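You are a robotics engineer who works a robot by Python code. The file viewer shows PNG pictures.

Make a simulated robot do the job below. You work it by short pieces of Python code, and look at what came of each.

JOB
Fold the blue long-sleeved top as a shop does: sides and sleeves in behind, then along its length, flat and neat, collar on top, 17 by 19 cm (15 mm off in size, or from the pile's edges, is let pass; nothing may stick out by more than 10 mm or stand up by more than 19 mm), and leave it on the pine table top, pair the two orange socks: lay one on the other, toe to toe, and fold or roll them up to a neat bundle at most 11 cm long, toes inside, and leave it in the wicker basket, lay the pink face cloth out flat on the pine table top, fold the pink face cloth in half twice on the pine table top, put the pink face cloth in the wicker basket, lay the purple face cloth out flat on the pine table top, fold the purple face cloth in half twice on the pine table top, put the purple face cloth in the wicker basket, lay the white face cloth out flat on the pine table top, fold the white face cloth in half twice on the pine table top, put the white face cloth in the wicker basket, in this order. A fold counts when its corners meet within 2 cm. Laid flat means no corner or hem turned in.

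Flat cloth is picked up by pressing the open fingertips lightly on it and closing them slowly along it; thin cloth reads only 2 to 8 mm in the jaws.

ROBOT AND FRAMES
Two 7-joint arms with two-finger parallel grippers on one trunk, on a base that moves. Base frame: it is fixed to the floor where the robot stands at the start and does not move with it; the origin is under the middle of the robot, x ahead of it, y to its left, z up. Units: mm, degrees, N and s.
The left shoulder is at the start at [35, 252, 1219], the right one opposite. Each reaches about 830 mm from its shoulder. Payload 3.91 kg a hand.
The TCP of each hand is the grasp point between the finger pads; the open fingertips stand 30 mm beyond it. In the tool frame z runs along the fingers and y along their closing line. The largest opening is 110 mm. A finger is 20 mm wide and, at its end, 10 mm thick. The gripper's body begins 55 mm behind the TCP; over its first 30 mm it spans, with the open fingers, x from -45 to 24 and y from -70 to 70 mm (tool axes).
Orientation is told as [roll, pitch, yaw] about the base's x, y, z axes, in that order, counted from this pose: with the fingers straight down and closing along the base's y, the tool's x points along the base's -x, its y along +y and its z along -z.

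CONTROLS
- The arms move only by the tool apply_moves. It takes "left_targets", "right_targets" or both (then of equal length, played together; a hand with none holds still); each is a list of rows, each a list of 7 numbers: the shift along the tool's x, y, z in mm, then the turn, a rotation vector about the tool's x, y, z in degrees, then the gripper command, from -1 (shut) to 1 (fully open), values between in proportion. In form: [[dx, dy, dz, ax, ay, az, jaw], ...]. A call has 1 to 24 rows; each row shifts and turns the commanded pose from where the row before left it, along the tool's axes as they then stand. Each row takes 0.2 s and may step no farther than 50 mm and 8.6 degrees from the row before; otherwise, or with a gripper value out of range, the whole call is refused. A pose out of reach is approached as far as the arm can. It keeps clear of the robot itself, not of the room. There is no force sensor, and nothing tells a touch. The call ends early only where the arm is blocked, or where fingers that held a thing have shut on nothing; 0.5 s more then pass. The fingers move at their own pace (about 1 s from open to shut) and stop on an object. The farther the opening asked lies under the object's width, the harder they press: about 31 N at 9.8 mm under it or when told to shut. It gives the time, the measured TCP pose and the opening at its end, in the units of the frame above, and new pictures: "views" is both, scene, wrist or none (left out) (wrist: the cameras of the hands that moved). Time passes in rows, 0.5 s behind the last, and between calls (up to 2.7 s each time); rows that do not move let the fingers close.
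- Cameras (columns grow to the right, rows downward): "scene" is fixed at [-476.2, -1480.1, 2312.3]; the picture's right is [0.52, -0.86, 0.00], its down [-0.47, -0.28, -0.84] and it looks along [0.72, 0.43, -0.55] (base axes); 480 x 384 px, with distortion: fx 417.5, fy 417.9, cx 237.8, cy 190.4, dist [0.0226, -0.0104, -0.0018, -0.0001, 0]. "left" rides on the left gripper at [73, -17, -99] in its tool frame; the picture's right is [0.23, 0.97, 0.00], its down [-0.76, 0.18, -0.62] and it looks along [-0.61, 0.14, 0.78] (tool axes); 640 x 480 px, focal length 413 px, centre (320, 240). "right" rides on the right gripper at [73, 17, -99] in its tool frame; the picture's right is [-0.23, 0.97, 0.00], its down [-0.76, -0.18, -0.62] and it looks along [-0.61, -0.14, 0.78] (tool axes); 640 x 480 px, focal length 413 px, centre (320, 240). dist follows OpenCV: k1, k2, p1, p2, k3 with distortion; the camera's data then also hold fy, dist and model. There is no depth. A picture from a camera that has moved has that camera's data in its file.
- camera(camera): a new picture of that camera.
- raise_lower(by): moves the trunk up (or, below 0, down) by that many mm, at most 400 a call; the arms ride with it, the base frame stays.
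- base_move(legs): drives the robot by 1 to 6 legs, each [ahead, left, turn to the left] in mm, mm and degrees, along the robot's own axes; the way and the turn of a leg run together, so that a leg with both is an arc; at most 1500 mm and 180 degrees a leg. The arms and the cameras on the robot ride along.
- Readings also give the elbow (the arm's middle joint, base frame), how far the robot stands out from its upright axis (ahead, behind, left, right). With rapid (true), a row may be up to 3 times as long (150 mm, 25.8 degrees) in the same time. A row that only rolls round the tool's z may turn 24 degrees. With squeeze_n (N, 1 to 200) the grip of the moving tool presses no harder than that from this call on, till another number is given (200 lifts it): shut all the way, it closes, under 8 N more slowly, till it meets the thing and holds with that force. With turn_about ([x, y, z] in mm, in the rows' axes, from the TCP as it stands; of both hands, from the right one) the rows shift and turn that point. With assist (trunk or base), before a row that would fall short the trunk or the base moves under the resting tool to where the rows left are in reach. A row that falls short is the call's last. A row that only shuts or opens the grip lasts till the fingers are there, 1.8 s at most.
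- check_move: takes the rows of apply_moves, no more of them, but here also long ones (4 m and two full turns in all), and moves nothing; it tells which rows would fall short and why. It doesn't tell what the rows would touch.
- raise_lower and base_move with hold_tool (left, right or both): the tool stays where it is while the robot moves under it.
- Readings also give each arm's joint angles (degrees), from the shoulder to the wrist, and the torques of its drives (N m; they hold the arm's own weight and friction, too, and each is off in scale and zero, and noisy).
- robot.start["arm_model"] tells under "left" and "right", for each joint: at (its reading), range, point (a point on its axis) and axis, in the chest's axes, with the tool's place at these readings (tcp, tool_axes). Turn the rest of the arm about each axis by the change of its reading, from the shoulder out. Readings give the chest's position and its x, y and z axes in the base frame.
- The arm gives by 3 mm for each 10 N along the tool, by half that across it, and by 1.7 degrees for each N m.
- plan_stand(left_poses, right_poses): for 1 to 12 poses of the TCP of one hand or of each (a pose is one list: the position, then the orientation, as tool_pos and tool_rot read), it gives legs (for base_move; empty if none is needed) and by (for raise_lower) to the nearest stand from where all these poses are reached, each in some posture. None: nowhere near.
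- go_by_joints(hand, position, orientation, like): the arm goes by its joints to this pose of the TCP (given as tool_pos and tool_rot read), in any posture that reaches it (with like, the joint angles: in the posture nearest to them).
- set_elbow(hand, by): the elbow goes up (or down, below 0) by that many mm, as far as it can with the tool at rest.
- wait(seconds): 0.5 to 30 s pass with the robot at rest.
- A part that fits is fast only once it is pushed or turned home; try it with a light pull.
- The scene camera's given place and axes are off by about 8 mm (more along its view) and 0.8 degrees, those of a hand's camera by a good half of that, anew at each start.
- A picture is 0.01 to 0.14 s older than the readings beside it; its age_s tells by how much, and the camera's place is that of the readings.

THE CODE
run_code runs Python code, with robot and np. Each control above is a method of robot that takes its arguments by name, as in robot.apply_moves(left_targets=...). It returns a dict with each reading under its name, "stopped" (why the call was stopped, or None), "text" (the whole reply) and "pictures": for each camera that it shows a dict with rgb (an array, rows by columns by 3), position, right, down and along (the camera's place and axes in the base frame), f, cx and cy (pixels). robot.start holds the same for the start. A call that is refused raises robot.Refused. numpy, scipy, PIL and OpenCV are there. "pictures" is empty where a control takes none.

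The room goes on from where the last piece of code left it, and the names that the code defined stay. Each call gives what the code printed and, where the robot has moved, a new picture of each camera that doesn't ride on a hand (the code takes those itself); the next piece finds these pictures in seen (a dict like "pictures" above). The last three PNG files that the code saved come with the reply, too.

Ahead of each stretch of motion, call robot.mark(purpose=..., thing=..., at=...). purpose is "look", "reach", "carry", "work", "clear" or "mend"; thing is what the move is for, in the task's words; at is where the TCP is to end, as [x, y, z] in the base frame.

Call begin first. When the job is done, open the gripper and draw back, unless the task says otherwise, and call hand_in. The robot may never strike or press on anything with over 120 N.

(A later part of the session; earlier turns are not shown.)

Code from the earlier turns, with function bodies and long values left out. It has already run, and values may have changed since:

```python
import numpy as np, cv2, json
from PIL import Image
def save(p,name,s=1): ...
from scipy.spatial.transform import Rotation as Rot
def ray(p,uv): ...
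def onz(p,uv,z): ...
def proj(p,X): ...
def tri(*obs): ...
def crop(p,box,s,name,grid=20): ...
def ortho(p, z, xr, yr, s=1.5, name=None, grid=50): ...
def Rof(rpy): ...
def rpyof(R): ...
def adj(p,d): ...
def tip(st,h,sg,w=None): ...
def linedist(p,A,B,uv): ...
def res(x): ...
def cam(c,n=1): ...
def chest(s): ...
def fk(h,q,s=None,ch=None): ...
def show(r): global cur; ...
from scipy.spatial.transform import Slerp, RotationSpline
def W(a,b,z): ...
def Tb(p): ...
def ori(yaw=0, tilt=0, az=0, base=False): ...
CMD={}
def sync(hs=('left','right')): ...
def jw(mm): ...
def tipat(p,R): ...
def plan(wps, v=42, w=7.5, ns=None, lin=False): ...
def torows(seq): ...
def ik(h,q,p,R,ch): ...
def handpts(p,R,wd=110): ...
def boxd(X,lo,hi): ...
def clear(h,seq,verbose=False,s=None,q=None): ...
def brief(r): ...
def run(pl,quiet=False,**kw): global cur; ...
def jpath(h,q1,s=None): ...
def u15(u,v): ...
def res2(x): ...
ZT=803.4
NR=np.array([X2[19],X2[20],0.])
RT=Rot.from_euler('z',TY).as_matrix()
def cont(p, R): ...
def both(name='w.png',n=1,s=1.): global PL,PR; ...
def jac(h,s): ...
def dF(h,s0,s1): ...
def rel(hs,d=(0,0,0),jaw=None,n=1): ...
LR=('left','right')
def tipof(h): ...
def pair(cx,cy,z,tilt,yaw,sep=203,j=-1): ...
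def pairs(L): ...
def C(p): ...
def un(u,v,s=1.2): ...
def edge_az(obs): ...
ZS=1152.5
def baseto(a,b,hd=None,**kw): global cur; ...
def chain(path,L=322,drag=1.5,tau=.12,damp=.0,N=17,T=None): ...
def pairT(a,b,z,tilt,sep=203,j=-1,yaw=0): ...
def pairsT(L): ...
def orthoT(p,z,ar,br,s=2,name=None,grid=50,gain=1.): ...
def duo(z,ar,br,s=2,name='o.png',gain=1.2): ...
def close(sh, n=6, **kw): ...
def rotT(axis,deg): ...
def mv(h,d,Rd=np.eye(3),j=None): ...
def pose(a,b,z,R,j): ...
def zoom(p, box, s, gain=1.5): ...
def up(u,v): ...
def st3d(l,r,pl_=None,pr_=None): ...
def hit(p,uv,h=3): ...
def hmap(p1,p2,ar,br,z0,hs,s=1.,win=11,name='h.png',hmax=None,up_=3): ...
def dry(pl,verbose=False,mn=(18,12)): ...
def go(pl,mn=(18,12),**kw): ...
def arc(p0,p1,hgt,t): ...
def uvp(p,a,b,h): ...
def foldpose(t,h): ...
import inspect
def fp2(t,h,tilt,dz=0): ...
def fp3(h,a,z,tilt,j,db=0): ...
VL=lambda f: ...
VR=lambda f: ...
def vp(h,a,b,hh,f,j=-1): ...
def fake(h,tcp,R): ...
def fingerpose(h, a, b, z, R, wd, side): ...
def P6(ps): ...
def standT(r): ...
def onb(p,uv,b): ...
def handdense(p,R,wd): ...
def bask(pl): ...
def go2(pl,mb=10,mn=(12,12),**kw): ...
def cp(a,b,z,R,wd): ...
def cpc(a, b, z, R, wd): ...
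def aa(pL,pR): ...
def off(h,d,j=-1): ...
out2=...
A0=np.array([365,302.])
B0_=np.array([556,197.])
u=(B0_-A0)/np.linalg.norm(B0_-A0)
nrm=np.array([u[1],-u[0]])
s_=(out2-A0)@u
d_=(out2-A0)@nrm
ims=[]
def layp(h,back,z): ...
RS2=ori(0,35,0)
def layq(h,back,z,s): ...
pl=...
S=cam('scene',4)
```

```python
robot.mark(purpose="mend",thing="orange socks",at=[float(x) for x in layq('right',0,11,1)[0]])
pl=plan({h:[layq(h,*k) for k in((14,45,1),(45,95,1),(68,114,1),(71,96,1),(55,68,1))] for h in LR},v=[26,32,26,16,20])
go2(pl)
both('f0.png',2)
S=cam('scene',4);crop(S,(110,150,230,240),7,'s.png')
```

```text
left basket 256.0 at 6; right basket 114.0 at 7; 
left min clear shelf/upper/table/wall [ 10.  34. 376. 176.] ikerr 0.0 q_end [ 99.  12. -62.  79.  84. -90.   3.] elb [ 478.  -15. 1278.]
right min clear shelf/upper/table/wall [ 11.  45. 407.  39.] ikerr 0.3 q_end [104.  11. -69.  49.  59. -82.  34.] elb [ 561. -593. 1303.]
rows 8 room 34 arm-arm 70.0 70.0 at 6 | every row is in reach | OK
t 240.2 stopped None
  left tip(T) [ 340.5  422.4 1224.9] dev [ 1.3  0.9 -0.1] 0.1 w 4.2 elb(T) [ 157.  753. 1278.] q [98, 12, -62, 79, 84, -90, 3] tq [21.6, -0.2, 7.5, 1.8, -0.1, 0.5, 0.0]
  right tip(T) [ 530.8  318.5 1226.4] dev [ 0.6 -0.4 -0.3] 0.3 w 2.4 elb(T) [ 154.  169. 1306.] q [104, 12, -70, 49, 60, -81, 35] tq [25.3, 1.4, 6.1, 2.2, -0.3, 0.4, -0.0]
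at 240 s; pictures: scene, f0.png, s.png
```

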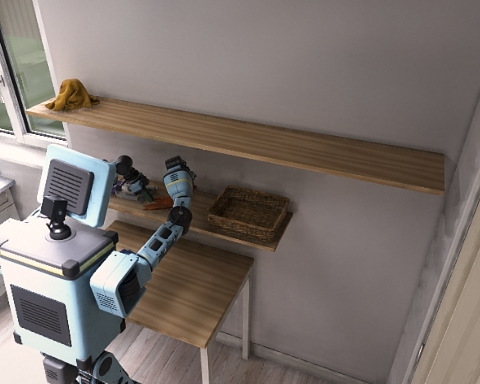

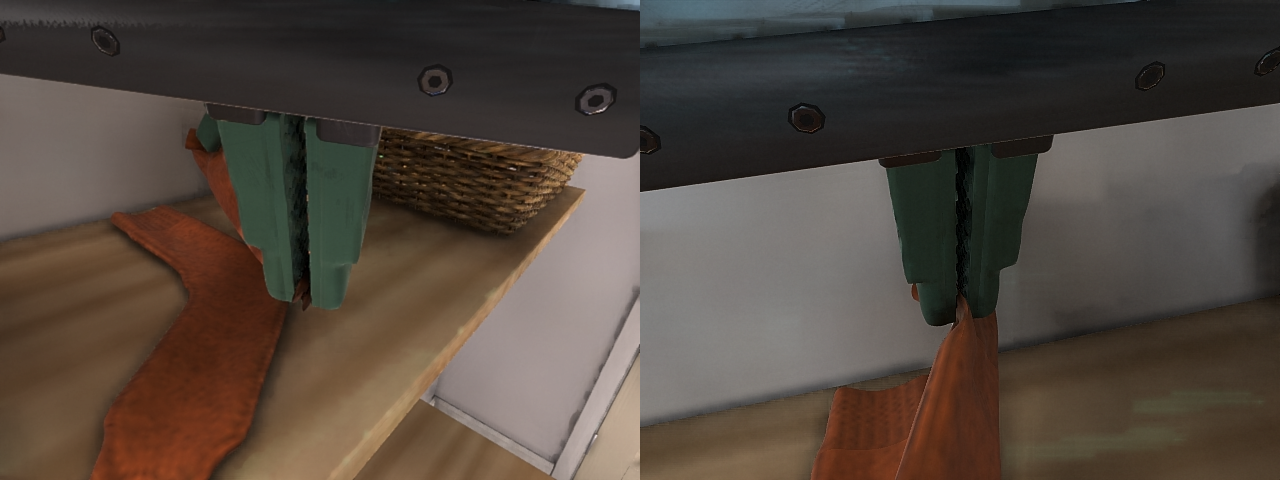

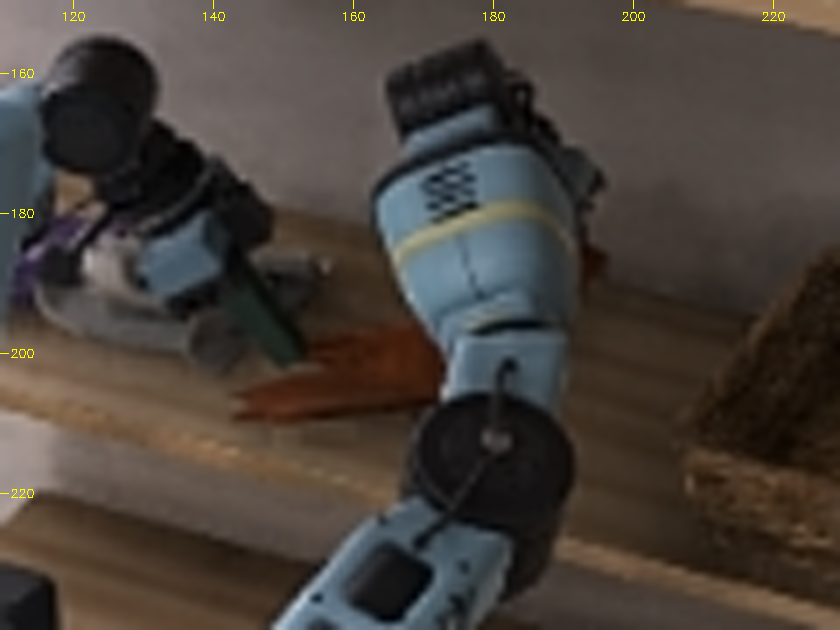

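```python
pl=plan({h:[layq(h,*k) for k in((40,48,1),(20,27,1),(3,12,1))] for h in LR},v=[20,18,12])
go2(pl)
both('f1.png',2)
duo(ZS+12,(290,620),(250,550),2)
```

```text
left basket 267.0 at 0; right basket 117.0 at 0; 
left min clear shelf/upper/table/wall [ 11.  79. 378. 177.] ikerr 0.3 q_end [ 92.  18. -63.  81.  82. -86.  -3.] elb [ 466.   20. 1243.]
right min clear shelf/upper/table/wall [ 12.  91. 408.  40.] ikerr 0.0 q_end [101.   1. -72.  34.  58. -73.  33.] elb [ 555. -532. 1288.]
rows 5 room 40 arm-arm 70.0 70.0 at 5 | every row is in reach | OK
t 242.4 stopped None
  left tip(T) [ 364.9  467.1 1169.8] dev [ 1.2 -0.2  0.7] 0.3 w 4.2 elb(T) [ 150.  788. 1242.] q [92, 18, -63, 81, 82, -86, -3] tq [21.5, -0.2, 7.6, 2.5, -0.1, 0.5, 0.1]
  right tip(T) [ 555.   364.6 1171. ] dev [ 0.4 -0.1  0.3] 0.3 w 2.4 elb(T) [ 157.  232. 1288.] q [101, 1, -71, 33, 57, -73, 32] tq [25.0, 1.4, 4.9, 2.4, -0.3, 0.6, -0.0]
at 242 s; pictures: scene, f1.png, o.png
```

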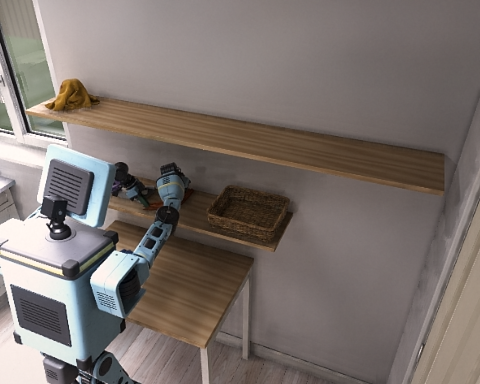

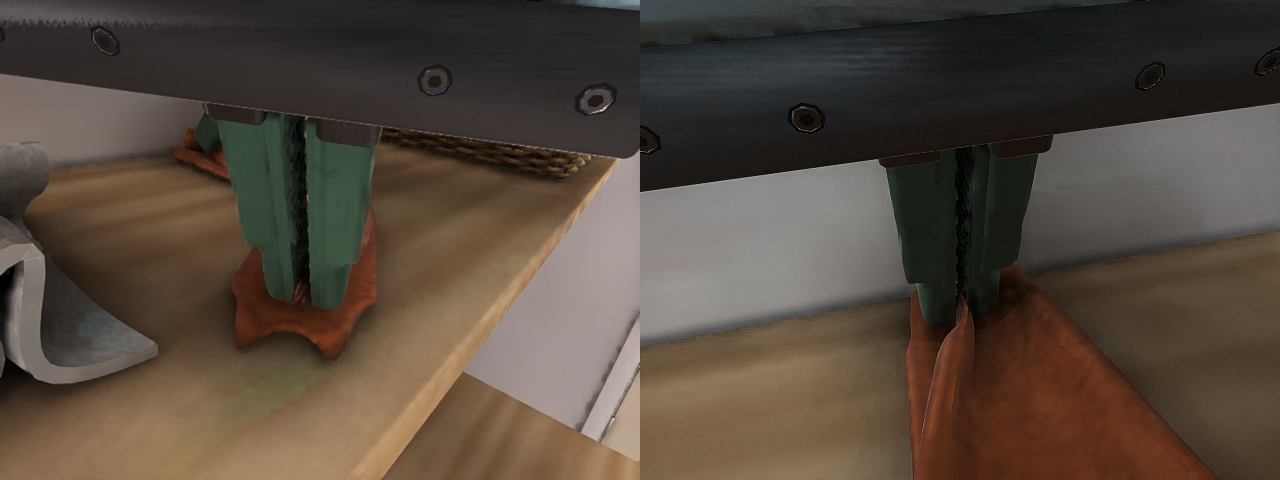

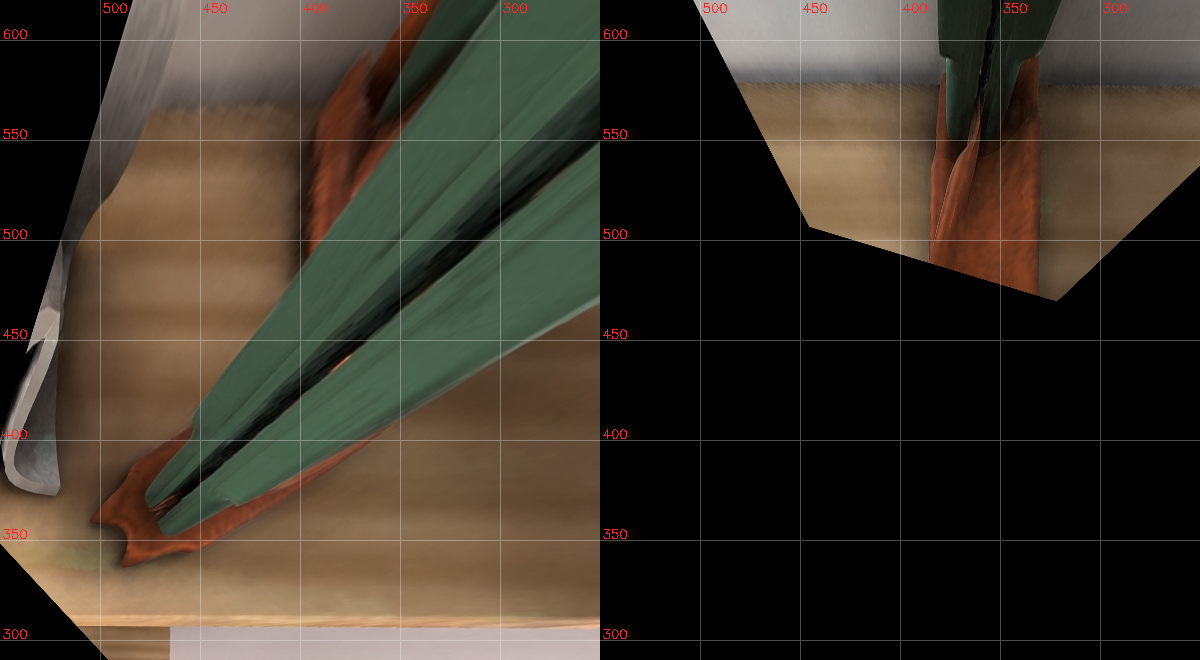

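```python
robot.mark(purpose="clear",thing="orange socks",at=[float(x) for x in pose(330,370,ZS+95,ori(10,20,10),0)[0]])
pl=plan({'right':[mv('right',(0,7,1),j=jw(24)),mv('right',(-6,12,30),j=jw(26)),pose(460,365,ZS+85,ori(5,30,5),jw(30)),pose(330,350,ZS+95,ori(12,20,12),jw(34))],
         'left':[mv('left',(0,0,1),j=jw(30)),mv('left',(-2,2,30),j=jw(44)),pose(335,520,ZS+80,ori(-45,25,-45),jw(40)),pose(305,575,ZS+95,ori(-30,20,-30),jw(30))]},ns=[3,2,3,3])
go2(pl)
both('f1.png',3)
duo(ZS+12,(290,620),(250,550),2)
H,Q=hmap(PL,PR,(320,600),(300,520),ZS,list(np.arange(-2,40,.5)))
```

```text
right basket 155.0 at 0; left basket 298.0 at 0; 
left min clear shelf/upper/table/wall [ 11.  60. 376. 177.] ikerr 0.2 q_end [ 103.   30.  -62.   97.   86. -104.   36.] elb [ 432.   80. 1300.]
right min clear shelf/upper/table/wall [ 12.  50. 408.  40.] ikerr 0.3 q_end [ 103.   25.  -64.   91.   79. -107.   51.] elb [ 554. -671. 1304.]
rows 11 room 40 arm-arm 70.0 59.0 at 5 | every row is in reach | OK
t 245.8 stopped None
  left tip(T) [ 304.8  574.8 1248.7] dev [-0.2 -0.2  1.2] 0.3 w 30.6 elb(T) [ 122.  859. 1310.] q [105, 31, -65, 97, 88, -101, 36] tq [19.8, -1.2, 7.5, 0.3, -0.2, 0.2, 0.1]
  right tip(T) [ 329.7  349.  1248.8] dev [-0.2 -1.1  1.3] 0.3 w 34.5 elb(T) [ 129.   84. 1325.] q [108, 27, -70, 91, 84, -102, 52] tq [20.1, 1.0, 7.9, -0.4, -0.2, 0.2, -0.0]
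at 246 s; pictures: scene, f1.png, o.png, h.png
```

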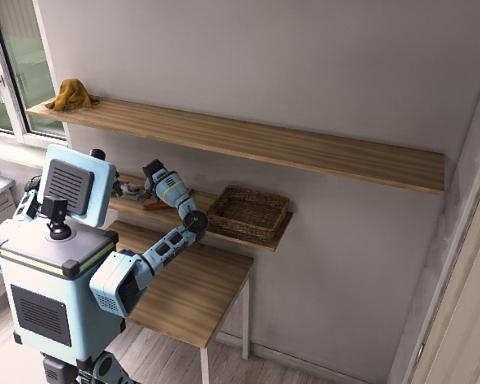

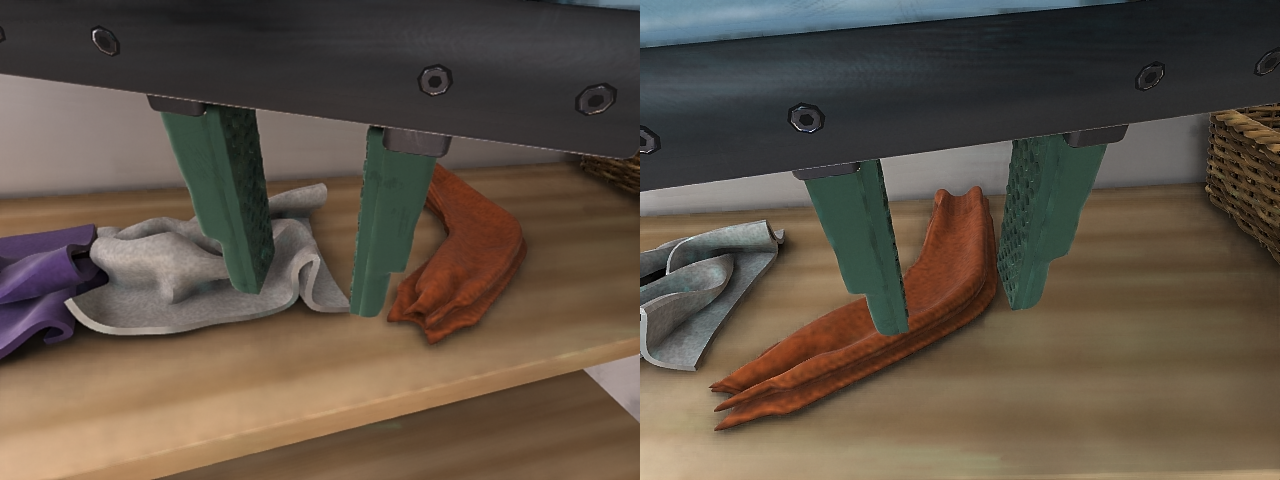

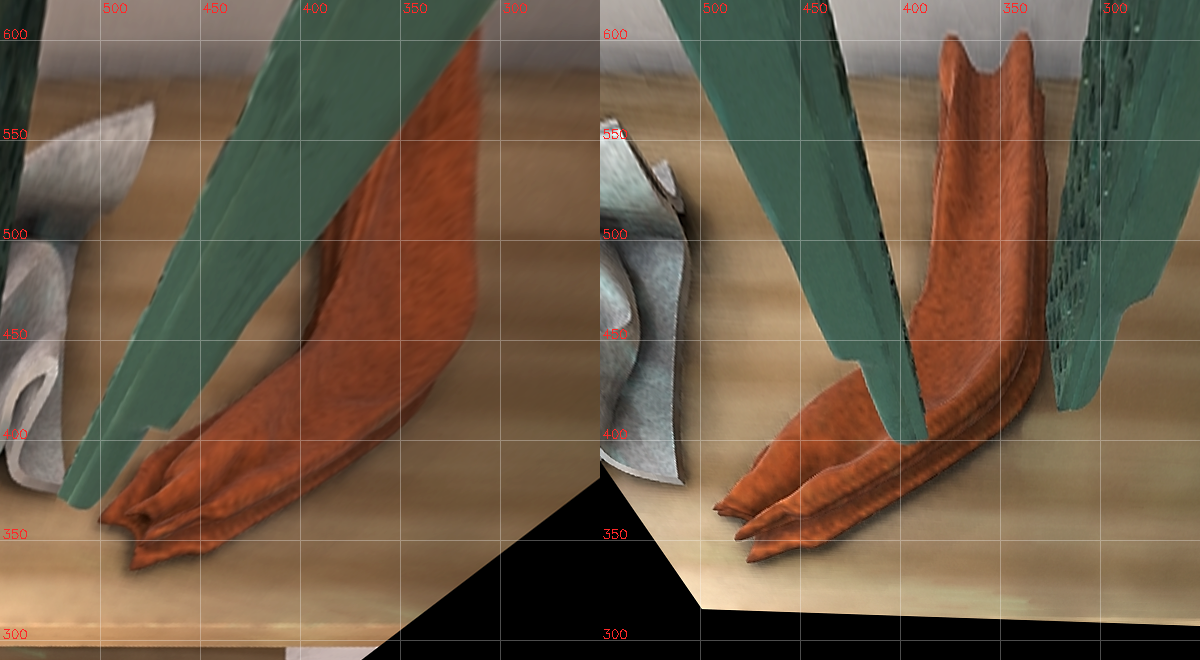

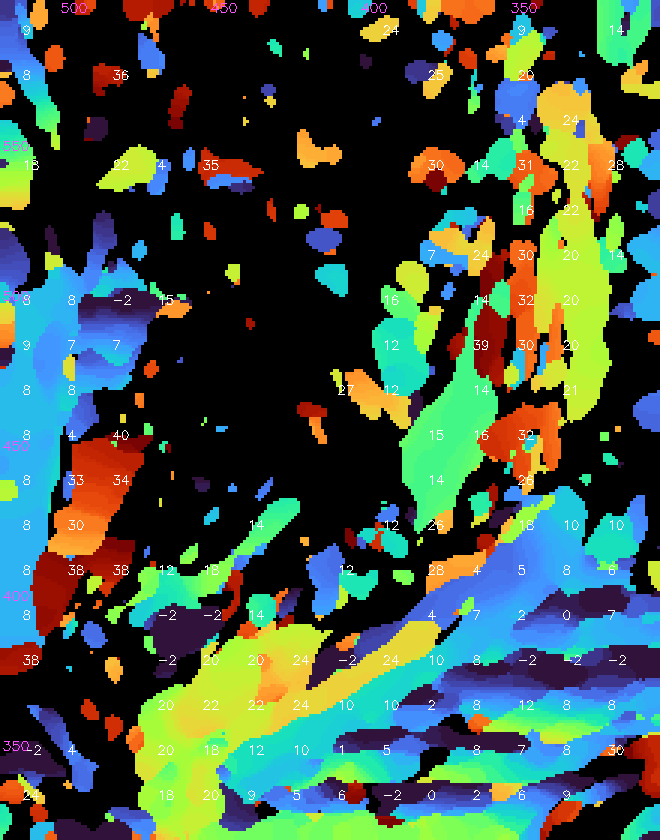

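```python
for l,r in(((387,319),(69,389)),((433,344),(74,430))):
    X,e=st3d(l,r);print(X-[0,0,ZS-ZT],e)
def roll(R,deg): return R@Rot.from_euler('x',deg,degrees=True).as_matrix()
RF=roll(ori(36,20,36),-5);print('y axis',(RF[:,1]@RT).round(2))
fd=np.array([-.575,.818])
c=np.array([351,487.])-fd*11
pl=plan({'right':[pose(350,440,ZS+65,roll(ori(28,20,28),-3),jw(34)),cpc(*c,ZS+24,RF,34)]},v=[36,22])
robot.mark(purpose="reach",thing="orange socks",at=[float(x) for x in cpc(*c,ZS,RF,34)[0]])
bask(pl);dry(pl)
```

```text
[367.4 496.7   6.7] 0.8
[340.2 479.3   7.7] 1.4
y axis [-0.61  0.79  0.08]
right basket 156.0 at 0; 
right min clear shelf/upper/table/wall [ 23.  52. 412. 188.] ikerr 0.0 q_end [100.  11. -70.  76.  82. -90.  27.] elb [ 563. -591. 1282.]
rows 5 room 58 arm-arm 98.0 35.0 at 5 | every row is in reach | OK
at 246 s; pictures: scene
```

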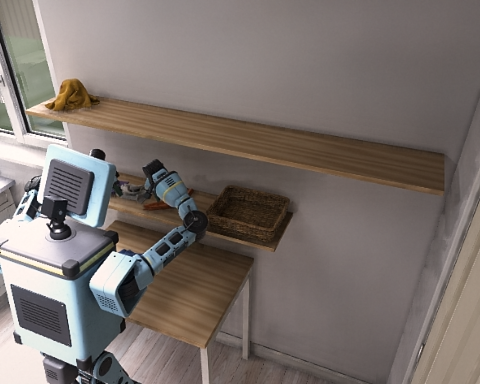

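```python
RF=roll(ori(36,18,36),5)
c=np.array([353.5,488.])-fd*12
pl=plan({'right':[pose(350,440,ZS+65,roll(ori(28,19,28),3),jw(34)),cpc(*c,ZS+26,RF,34),cpc(*c,ZS-1,RF,34)]},v=[36,24,11])
go2(pl)
both('f1.png',2)
```

```text
right basket 156.0 at 0; 
right min clear shelf/upper/table/wall [  0.  52. 414. 194.] ikerr 0.2 q_end [101.   8. -76.  77.  76. -92.  31.] elb [ 562. -573. 1287.]
rows 8 room 57 arm-arm 98.0 8.0 at 8 | every row is in reach | NOT OK
Traceback (most recent call last):
  File "code143", line 4, in <module>
    go2(pl)
    ~~~^^^^
  File "code130", line 19, in go2
    return go(pl,mn=mn,**kw)
  File "code55", line 25, in go
    if not dry(pl,mn=mn): raise RuntimeError('path not run')
                          ^^^^^^^^^^^^^^^^^^^^^^^^^^^^^^^^^^
RuntimeError: path not run
at 246 s; pictures: scene
```

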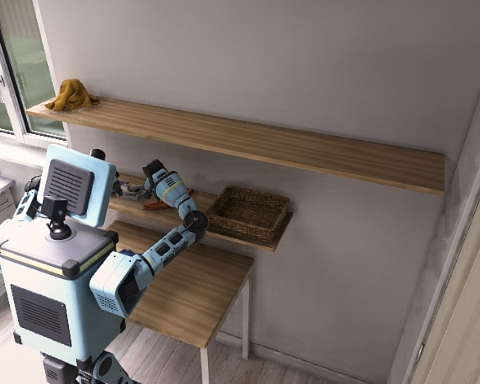

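```python
Lobs=pose(315,645,ZS+95,ori(-30,20,-30),-1)
pl=plan({'right':[pose(350,440,ZS+65,roll(ori(28,19,28),3),jw(34)),cpc(*c,ZS+26,RF,34),cpc(*c,ZS-1,RF,34)],'left':[Lobs]*3},v=[36,24,11])
go2(pl)
both('f1.png',2)
```

```text
right basket 156.0 at 0; left basket 384.0 at 0; 
left min clear shelf/upper/table/wall [ 91.  55. 423. 242.] ikerr 0.1 q_end [ 104.   39.  -64.   97.   89. -102.   28.] elb [ 397.  124. 1301.]
right min clear shelf/upper/table/wall [  0.  52. 414. 194.] ikerr 0.2 q_end [101.   8. -76.  77.  76. -92.  31.] elb [ 562. -573. 1287.]
rows 8 room 55 arm-arm 98.0 40.0 at 5 | every row is in reach | OK
t 248.5 stopped None
  left tip(T) [ 316.1  645.1 1247.4] dev [ 1.1  0.1 -0.1] 0.1 w 0.0 elb(T) [  98.  901. 1299.] q [103, 39, -63, 97, 89, -102, 28] tq [18.8, -0.9, 7.3, 0.3, -0.2, 0.3, 0.1]
  right tip(T) [ 360.6  478.2 1157.9] dev [ 0.2 -0.   1.3] 0.2 w 34.5 elb(T) [ 158.  187. 1290.] q [102, 9, -77, 77, 77, -91, 31] tq [21.3, 0.5, 7.2, 0.4, -0.2, 0.2, -0.0]
at 249 s; pictures: scene, f1.png
```

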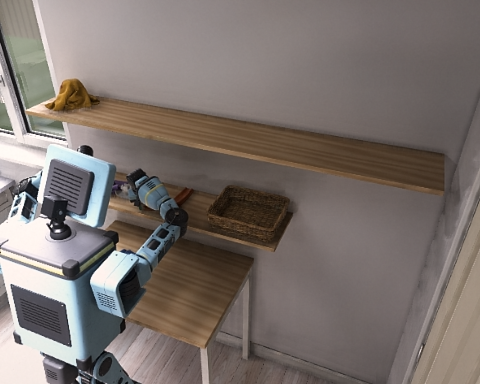

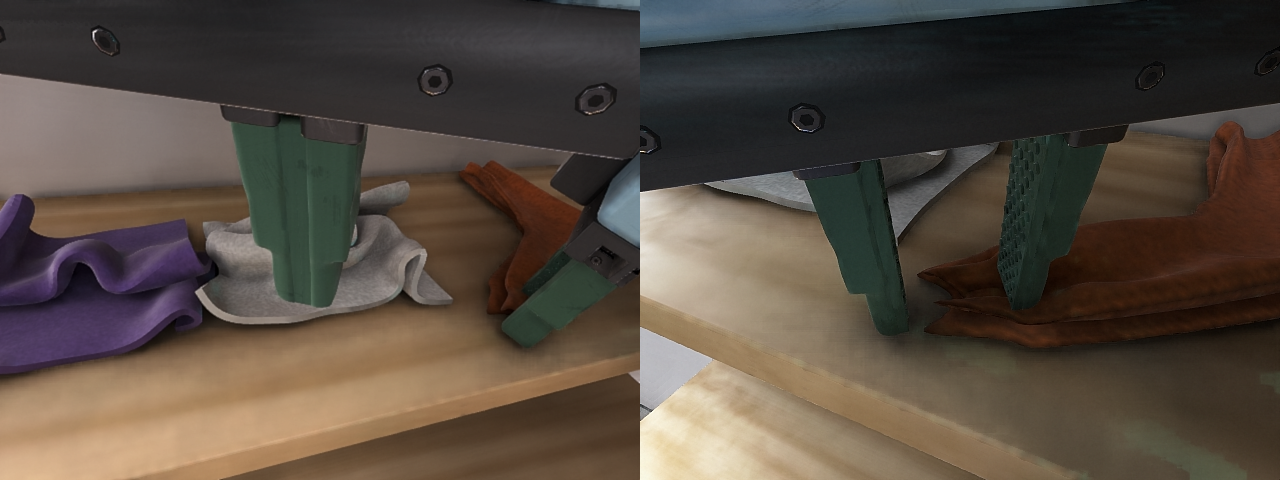

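```python
close({'right':(*(-fd*13),-0.5)},6)
both('f0.png',2)
RE=rotT((1,0,0),12)@rotT((0,-1,0),35)@ori(88)
P0=Tb(tipof('right'));P1=np.array([548,361,ZS+26.])
Rs=Slerp([0,1],Rot.from_matrix([CMD['right'][1],RE]))
def sp(t): return pose(*arc(P0,P1,88,t),Rs(t).as_matrix(),-1)
pl=plan({'right':[sp(t) for t in(.12,.25,.38,.5,.62,.75,.88,1)]},v=24)
bask(pl);dry(pl)
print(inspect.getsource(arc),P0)
```

```text
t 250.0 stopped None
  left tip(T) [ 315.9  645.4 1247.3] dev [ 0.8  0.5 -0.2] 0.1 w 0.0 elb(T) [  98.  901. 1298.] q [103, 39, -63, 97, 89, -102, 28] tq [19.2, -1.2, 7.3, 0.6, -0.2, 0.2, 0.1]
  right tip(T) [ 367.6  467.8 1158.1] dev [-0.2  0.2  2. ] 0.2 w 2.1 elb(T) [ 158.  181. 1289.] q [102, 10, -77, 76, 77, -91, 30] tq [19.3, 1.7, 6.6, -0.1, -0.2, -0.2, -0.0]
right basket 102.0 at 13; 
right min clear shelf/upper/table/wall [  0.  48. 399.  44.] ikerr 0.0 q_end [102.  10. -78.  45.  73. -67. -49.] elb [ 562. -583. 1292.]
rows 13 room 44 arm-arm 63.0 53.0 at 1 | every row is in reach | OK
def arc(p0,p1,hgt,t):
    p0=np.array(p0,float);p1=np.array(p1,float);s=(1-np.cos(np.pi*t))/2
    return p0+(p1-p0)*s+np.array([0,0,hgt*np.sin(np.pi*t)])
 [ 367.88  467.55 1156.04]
at 250 s; pictures: scene, f0.png
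```

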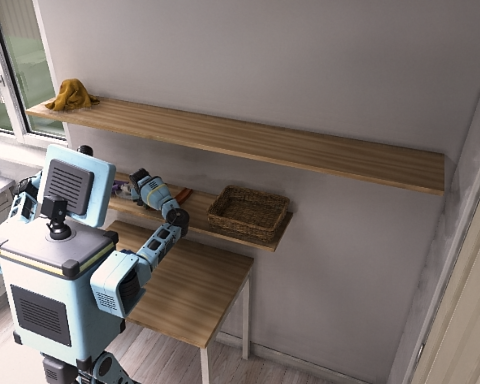

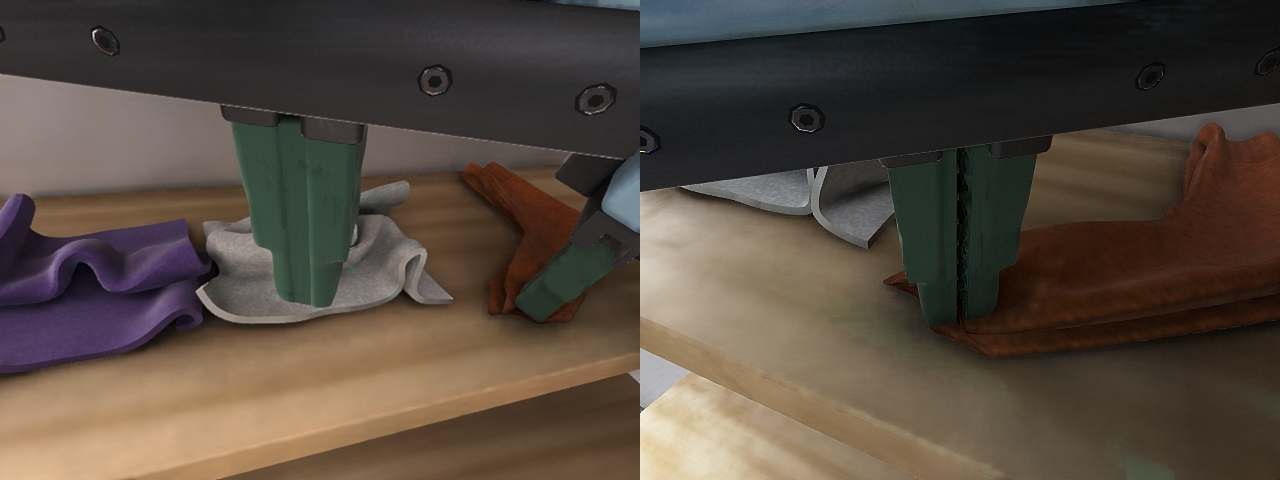

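```python
robot.mark(purpose="work",thing="orange socks",at=[float(x) for x in sp(1)[0]])
go2(plan({'right':[sp(.07),sp(.14)]},v=14))
both('f1.png',2)
```

```text
right basket 230.0 at 3; 
right min clear shelf/upper/table/wall [  0.  98. 415. 180.] ikerr 0.2 q_end [106.   9. -76.  74.  78. -92.  22.] elb [ 559. -579. 1311.]
rows 3 room 88 arm-arm 63.0 52.0 at 2 | every row is in reach | OK
t 251.1 stopped None
  left tip(T) [ 316.3  645.  1247.5] dev [1.3 0.1 0. ] 0.1 w 0.0 elb(T) [  98.  901. 1299.] q [103, 39, -63, 97, 89, -102, 28] tq [18.9, -1.2, 7.4, 0.5, -0.2, 0.2, 0.1]
  right tip(T) [ 377.2  461.5 1194.8] dev [ 0.8 -1.   0.2] 0.2 w 2.1 elb(T) [ 155.  182. 1309.] q [105, 9, -76, 74, 77, -93, 22] tq [22.6, 1.0, 7.5, 0.6, -0.4, 0.3, -0.0]
at 251 s; pictures: scene, f1.png
```

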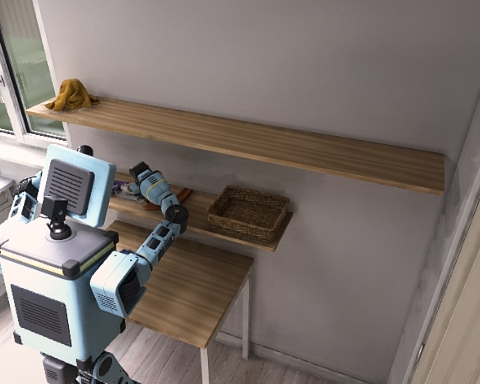

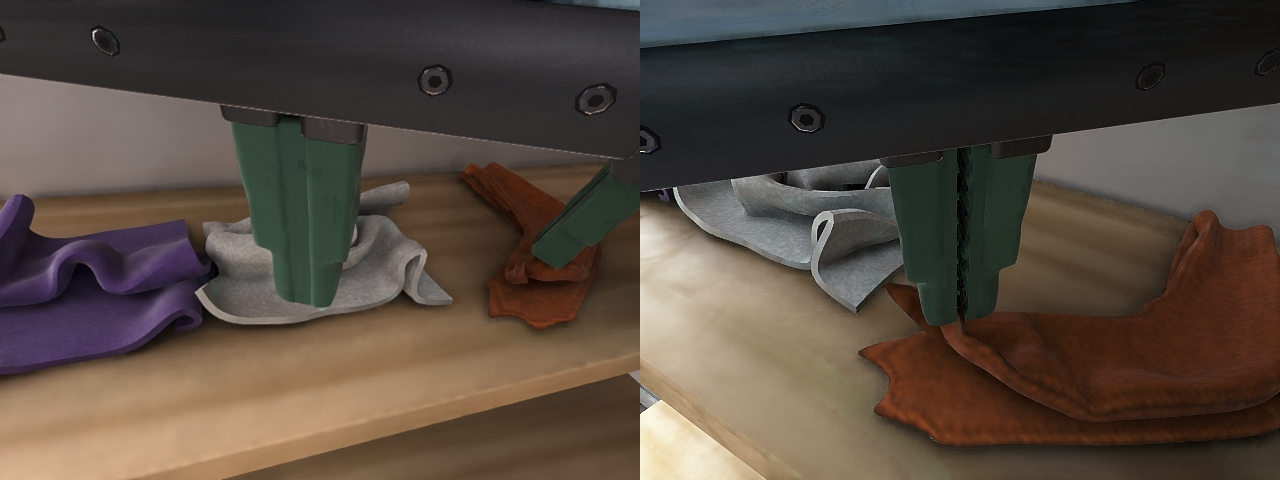

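```python
P1=np.array([558,349,ZS+26.])
def sp(t): return pose(*arc(P0,P1,92,t),Rs(t).as_matrix(),-1)
pl=plan({'right':[sp(t) for t in(.26,.38,.5,.62,.75,.88,1)]},v=[26,26,26,26,24,20,14])
go2(pl)
both('f1.png',2)
duo(ZS+15,(290,620),(250,550),2)
```

```text
right basket 91.0 at 13; 
right min clear shelf/upper/table/wall [ 18.  44. 399.  34.] ikerr 0.0 q_end [102.   9. -77.  40.  73. -67. -53.] elb [ 562. -577. 1292.]
rows 13 room 34 arm-arm 53.0 64.0 at 0 | every row is in reach | OK
t 254.1 stopped None
  left tip(T) [ 316.1  645.2 1247.7] dev [1.1 0.2 0.2] 0.1 w 0.0 elb(T) [  98.  901. 1299.] q [103, 39, -63, 97, 89, -102, 28] tq [19.0, -1.2, 7.3, 0.4, -0.2, 0.3, 0.1]
  right tip(T) [ 559.2  347.5 1178.7] dev [ 1.2 -1.6  0.2] 0.2 w 1.8 elb(T) [ 157.  186. 1291.] q [102, 9, -75, 39, 72, -67, -54] tq [25.3, 0.3, 5.3, 1.8, -0.0, 0.7, -0.1]
at 254 s; pictures: scene, f1.png, o.png
```

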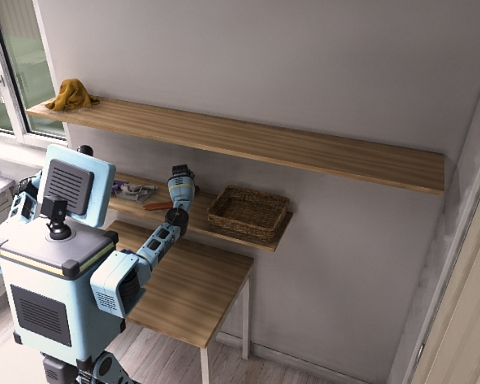

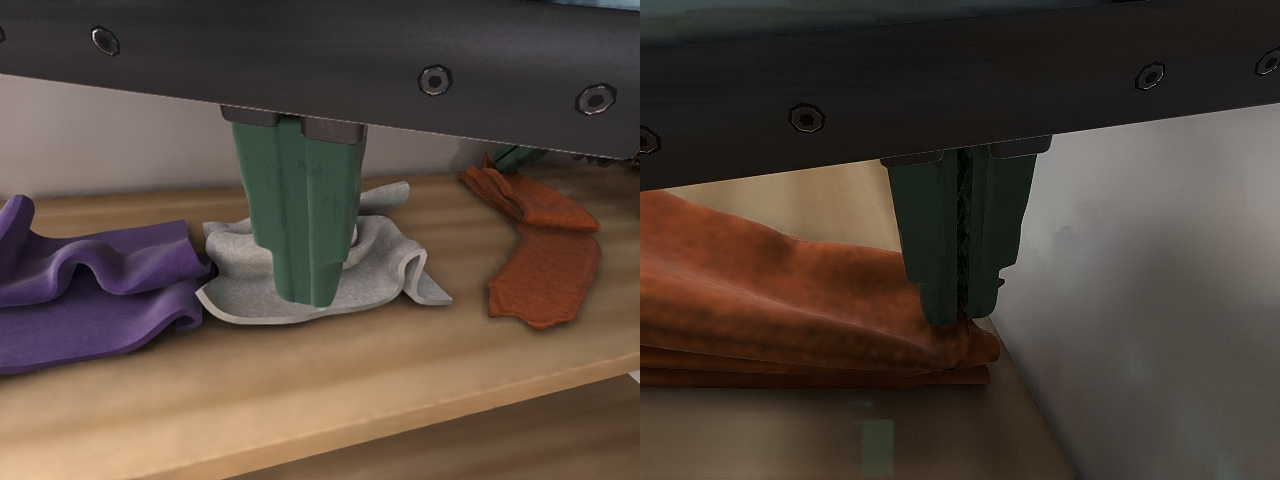

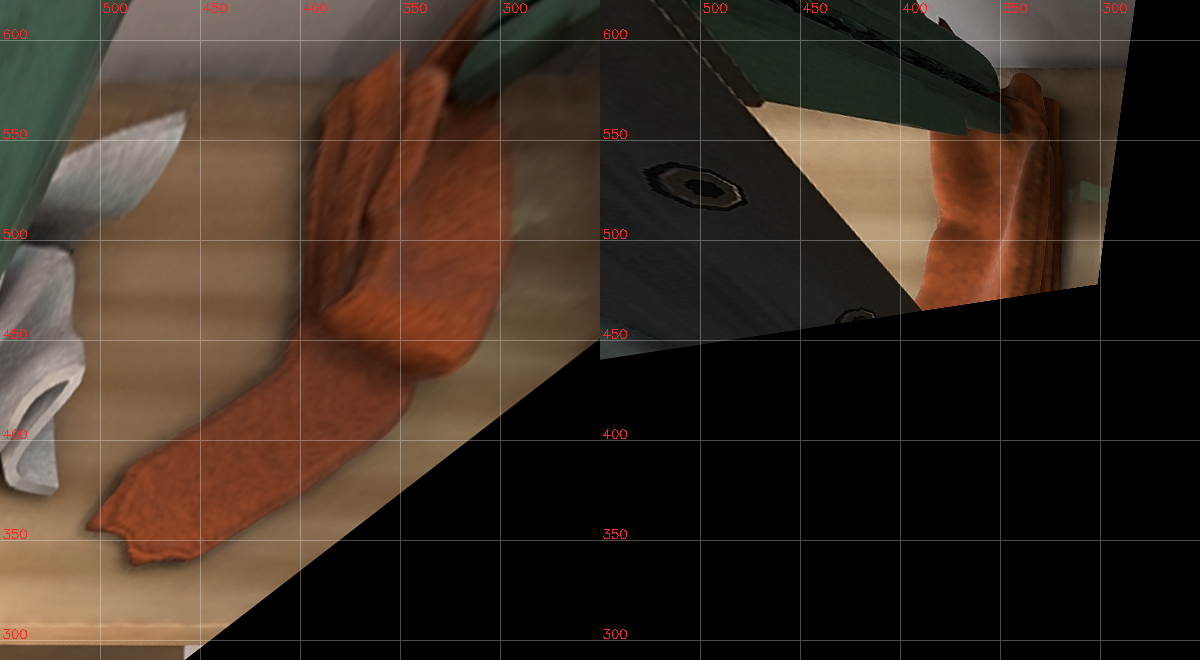

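```python
RF=roll(ori(36,10,36),6)
pl=plan({'right':[mv('right',(-2,0,0),j=jw(15)),mv('right',(-16,-3,32),j=jw(18)),pose(450,400,ZS+90,Rs(.55).as_matrix(),jw(30)),cpc(362,474,ZS+40,RF,36)]},ns=[2,2,5,5])
robot.mark(purpose="reach",thing="orange socks",at=[float(x) for x in cpc(362,474,ZS,RF,36)[0]])
go2(pl)
both('f1.png',2)
duo(ZS+6,(290,620),(250,550),2)
```

```text
right basket 91.0 at 2; 
right min clear shelf/upper/table/wall [ 14.  59. 399.  32.] ikerr 0.2 q_end [ 106.    2.  -75.   62.   81. -101.   24.] elb [ 552. -536. 1318.]
rows 14 room 32 arm-arm 246.0 43.0 at 14 | every row is in reach | OK
t 262.7 stopped None
  left tip(T) [ 316.2  645.3 1247.5] dev [1.2 0.3 0. ] 0.1 w 0.0 elb(T) [  98.  901. 1299.] q [103, 39, -63, 97, 89, -102, 28] tq [18.8, -0.9, 7.3, 0.4, -0.2, 0.3, 0.1]
  right tip(T) [ 362.7  473.1 1196.7] dev [ 0.7 -0.9 -0.1] 0.4 w 36.3 elb(T) [ 154.  226. 1320.] q [107, 2, -76, 62, 82, -101, 24] tq [22.1, 2.5, 7.1, 0.4, -0.2, 0.0, 0.0]
at 263 s; pictures: scene, f1.png, o.png
```

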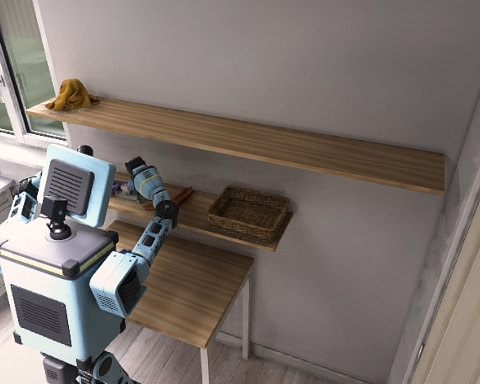

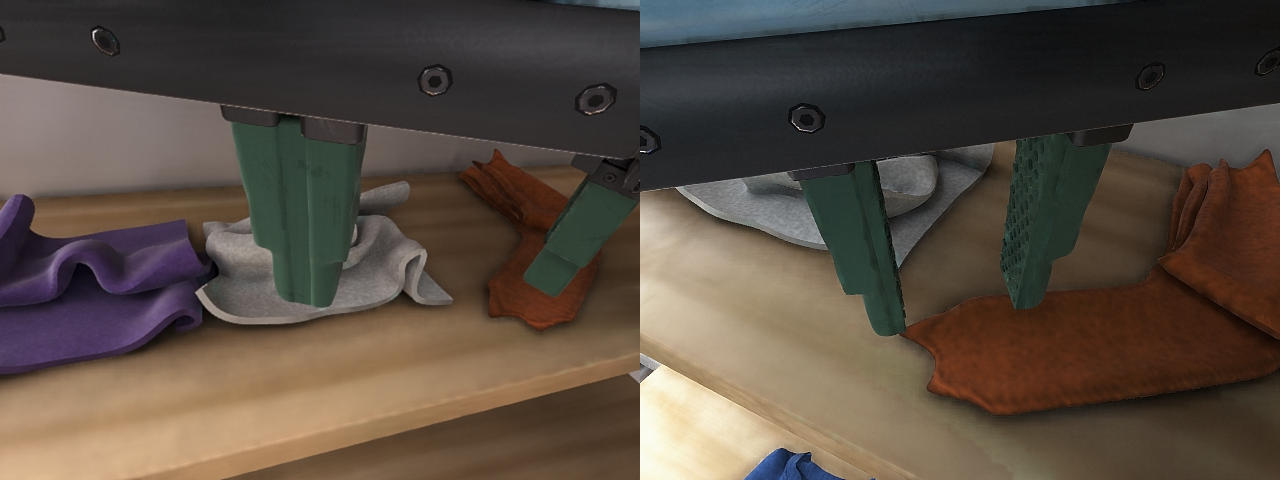

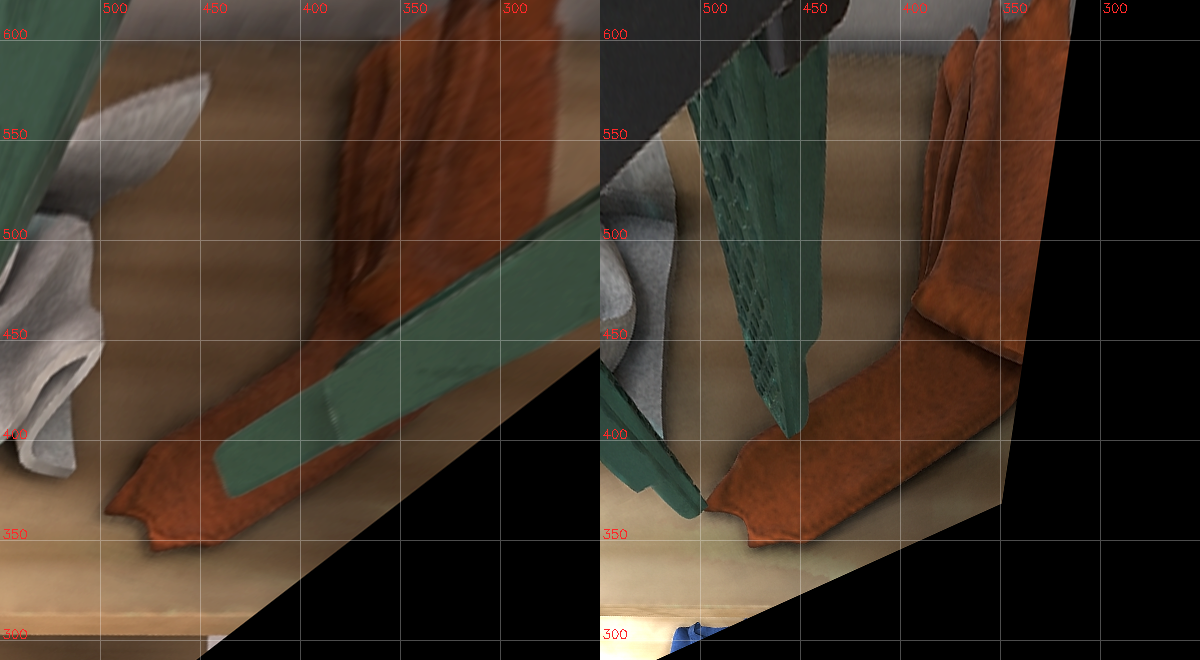

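```python
RF=roll(ori(36,6,36),2.5)
go2(plan({'right':[cpc(364,473,ZS+14,RF,40),cpc(364,473,ZS-1.5,RF,40)]},v=[18,10]))
both('f0.png',1)
close({'right':(*(-fd*16),-0.5)},7)
both('f1.png',2)
```

```text
right basket 249.0 at 4; 
right min clear shelf/upper/table/wall [  0.  86. 418. 171.] ikerr 0.1 q_end [ 103.    1.  -76.   59.   83. -100.   21.] elb [ 555. -532. 1296.]
rows 4 room 82 arm-arm 43.0 53.0 at 0 | every row is in reach | OK
t 263.9 stopped None
  left tip(T) [ 315.9  645.2 1247.6] dev [0.9 0.3 0.1] 0.1 w 0.0 elb(T) [  98.  901. 1299.] q [103, 39, -63, 97, 89, -102, 28] tq [18.6, -1.4, 7.2, 0.2, -0.2, 0.3, 0.0]
  right tip(T) [ 364.6  472.3 1154.3] dev [ 0.5 -0.6  1.1] 0.4 w 39.6 elb(T) [ 157.  230. 1296.] q [103, 1, -76, 59, 82, -100, 21] tq [21.1, 1.0, 5.8, 0.6, 0.0, -0.1, 0.0]
t 265.5 stopped None
  left tip(T) [ 315.7  645.3 1247.3] dev [ 0.7  0.4 -0.2] 0.1 w 0.0 elb(T) [  98.  901. 1299.] q [103, 39, -63, 97, 89, -102, 28] tq [19.6, -0.9, 7.4, 0.5, -0.2, 0.2, 0.1]
  right tip(T) [ 373.5  460.  1155. ] dev [0.3 0.  2.3] 0.2 w 3.0 elb(T) [ 157.  224. 1300.] q [104, 2, -78, 58, 84, -99, 19] tq [19.6, 2.5, 5.6, 0.1, -0.3, -0.0, -0.0]
at 266 s; pictures: scene, f0.png, f1.png
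```

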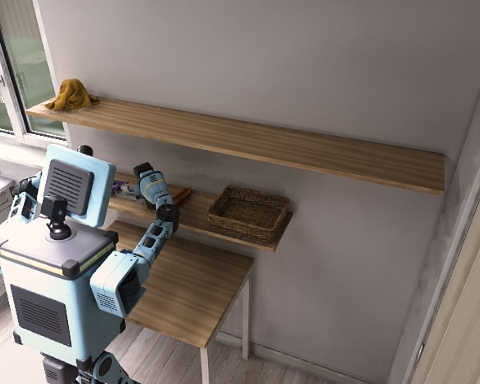

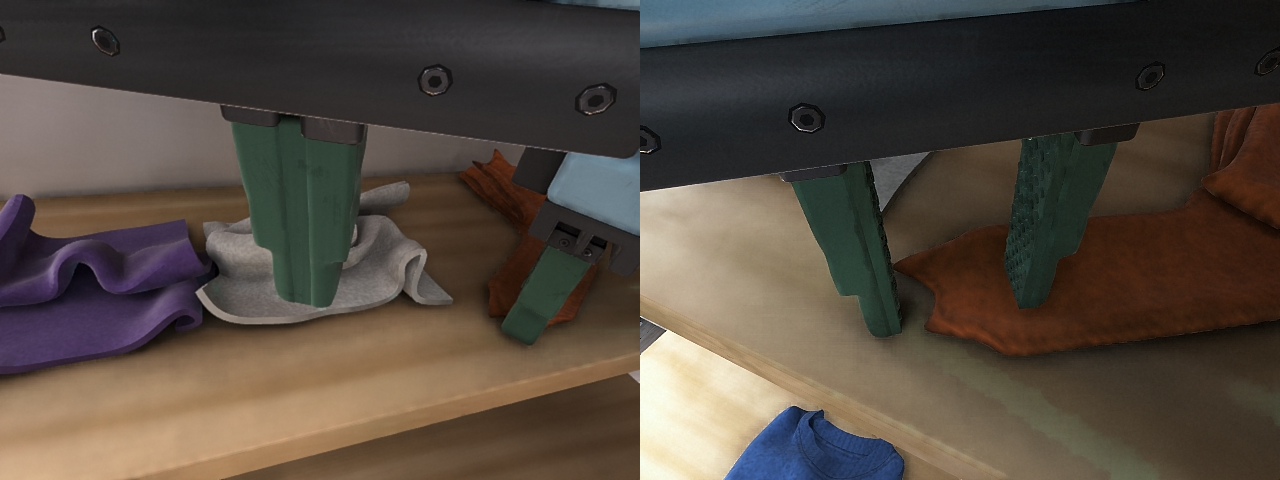

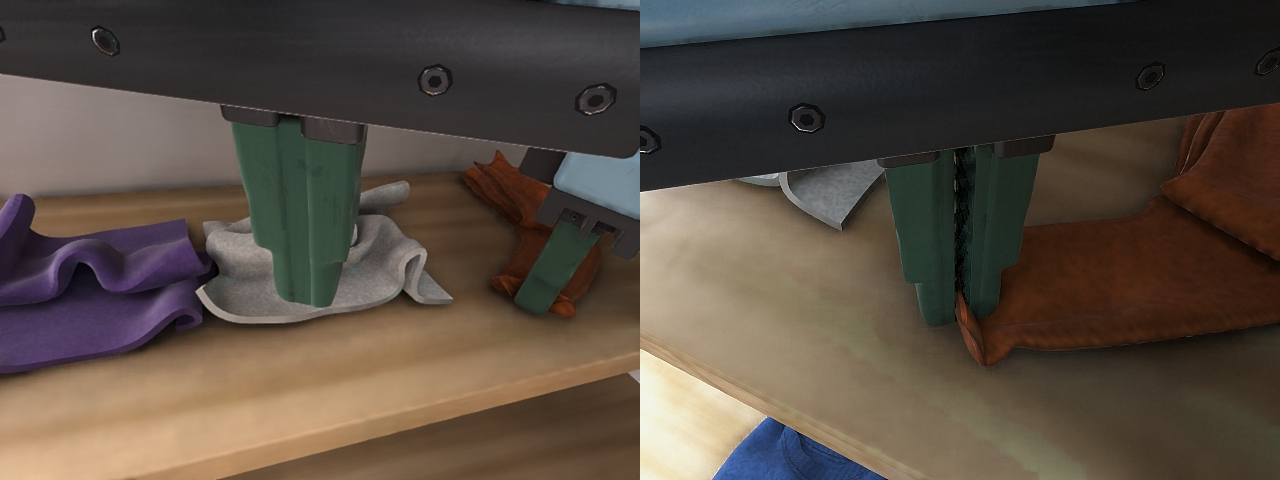

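```python
P0=Tb(tipof('right'));P1=np.array([530,359,ZS+38.])
RE=rotT((1,0,0),8)@rotT((0,-1,0),28)@ori(88)
Rs=Slerp([0,1],Rot.from_matrix([CMD['right'][1],RE]))
def sp(t): return pose(*arc(P0,P1,66,t),Rs(t).as_matrix(),-1)
pl=plan({'right':[sp(t) for t in(.12,.25,.38,.5,.62,.75,.88,1)]},v=[22,24,26,26,26,24,20,14])
robot.mark(purpose="work",thing="orange socks",at=[float(x) for x in sp(1)[0]])
go2(pl)
both('f1.png',2)
duo(ZS+20,(350,620),(250,500),2.4)
```

```text
right basket 113.0 at 12; 
right min clear shelf/upper/table/wall [  0.  51. 419.  47.] ikerr 0.1 q_end [106.   6. -78.  37.  77. -76. -55.] elb [ 557. -559. 1311.]
rows 12 room 47 arm-arm 82.0 69.0 at 2 | every row is in reach | OK
t 268.4 stopped None
  left tip(T) [ 316.2  645.2 1247.5] dev [1.2 0.2 0. ] 0.1 w 0.0 elb(T) [  98.  901. 1299.] q [103, 39, -63, 97, 89, -102, 28] tq [19.2, -1.4, 7.3, 0.3, -0.2, 0.2, 0.1]
  right tip(T) [ 530.9  358.1 1190.1] dev [ 1.  -1.1 -0.4] 0.3 w 3.0 elb(T) [ 156.  203. 1312.] q [106, 6, -78, 36, 77, -76, -55] tq [25.1, 1.6, 5.5, 1.4, -0.2, 0.4, -0.0]
at 268 s; pictures: scene, f1.png, o.png
```

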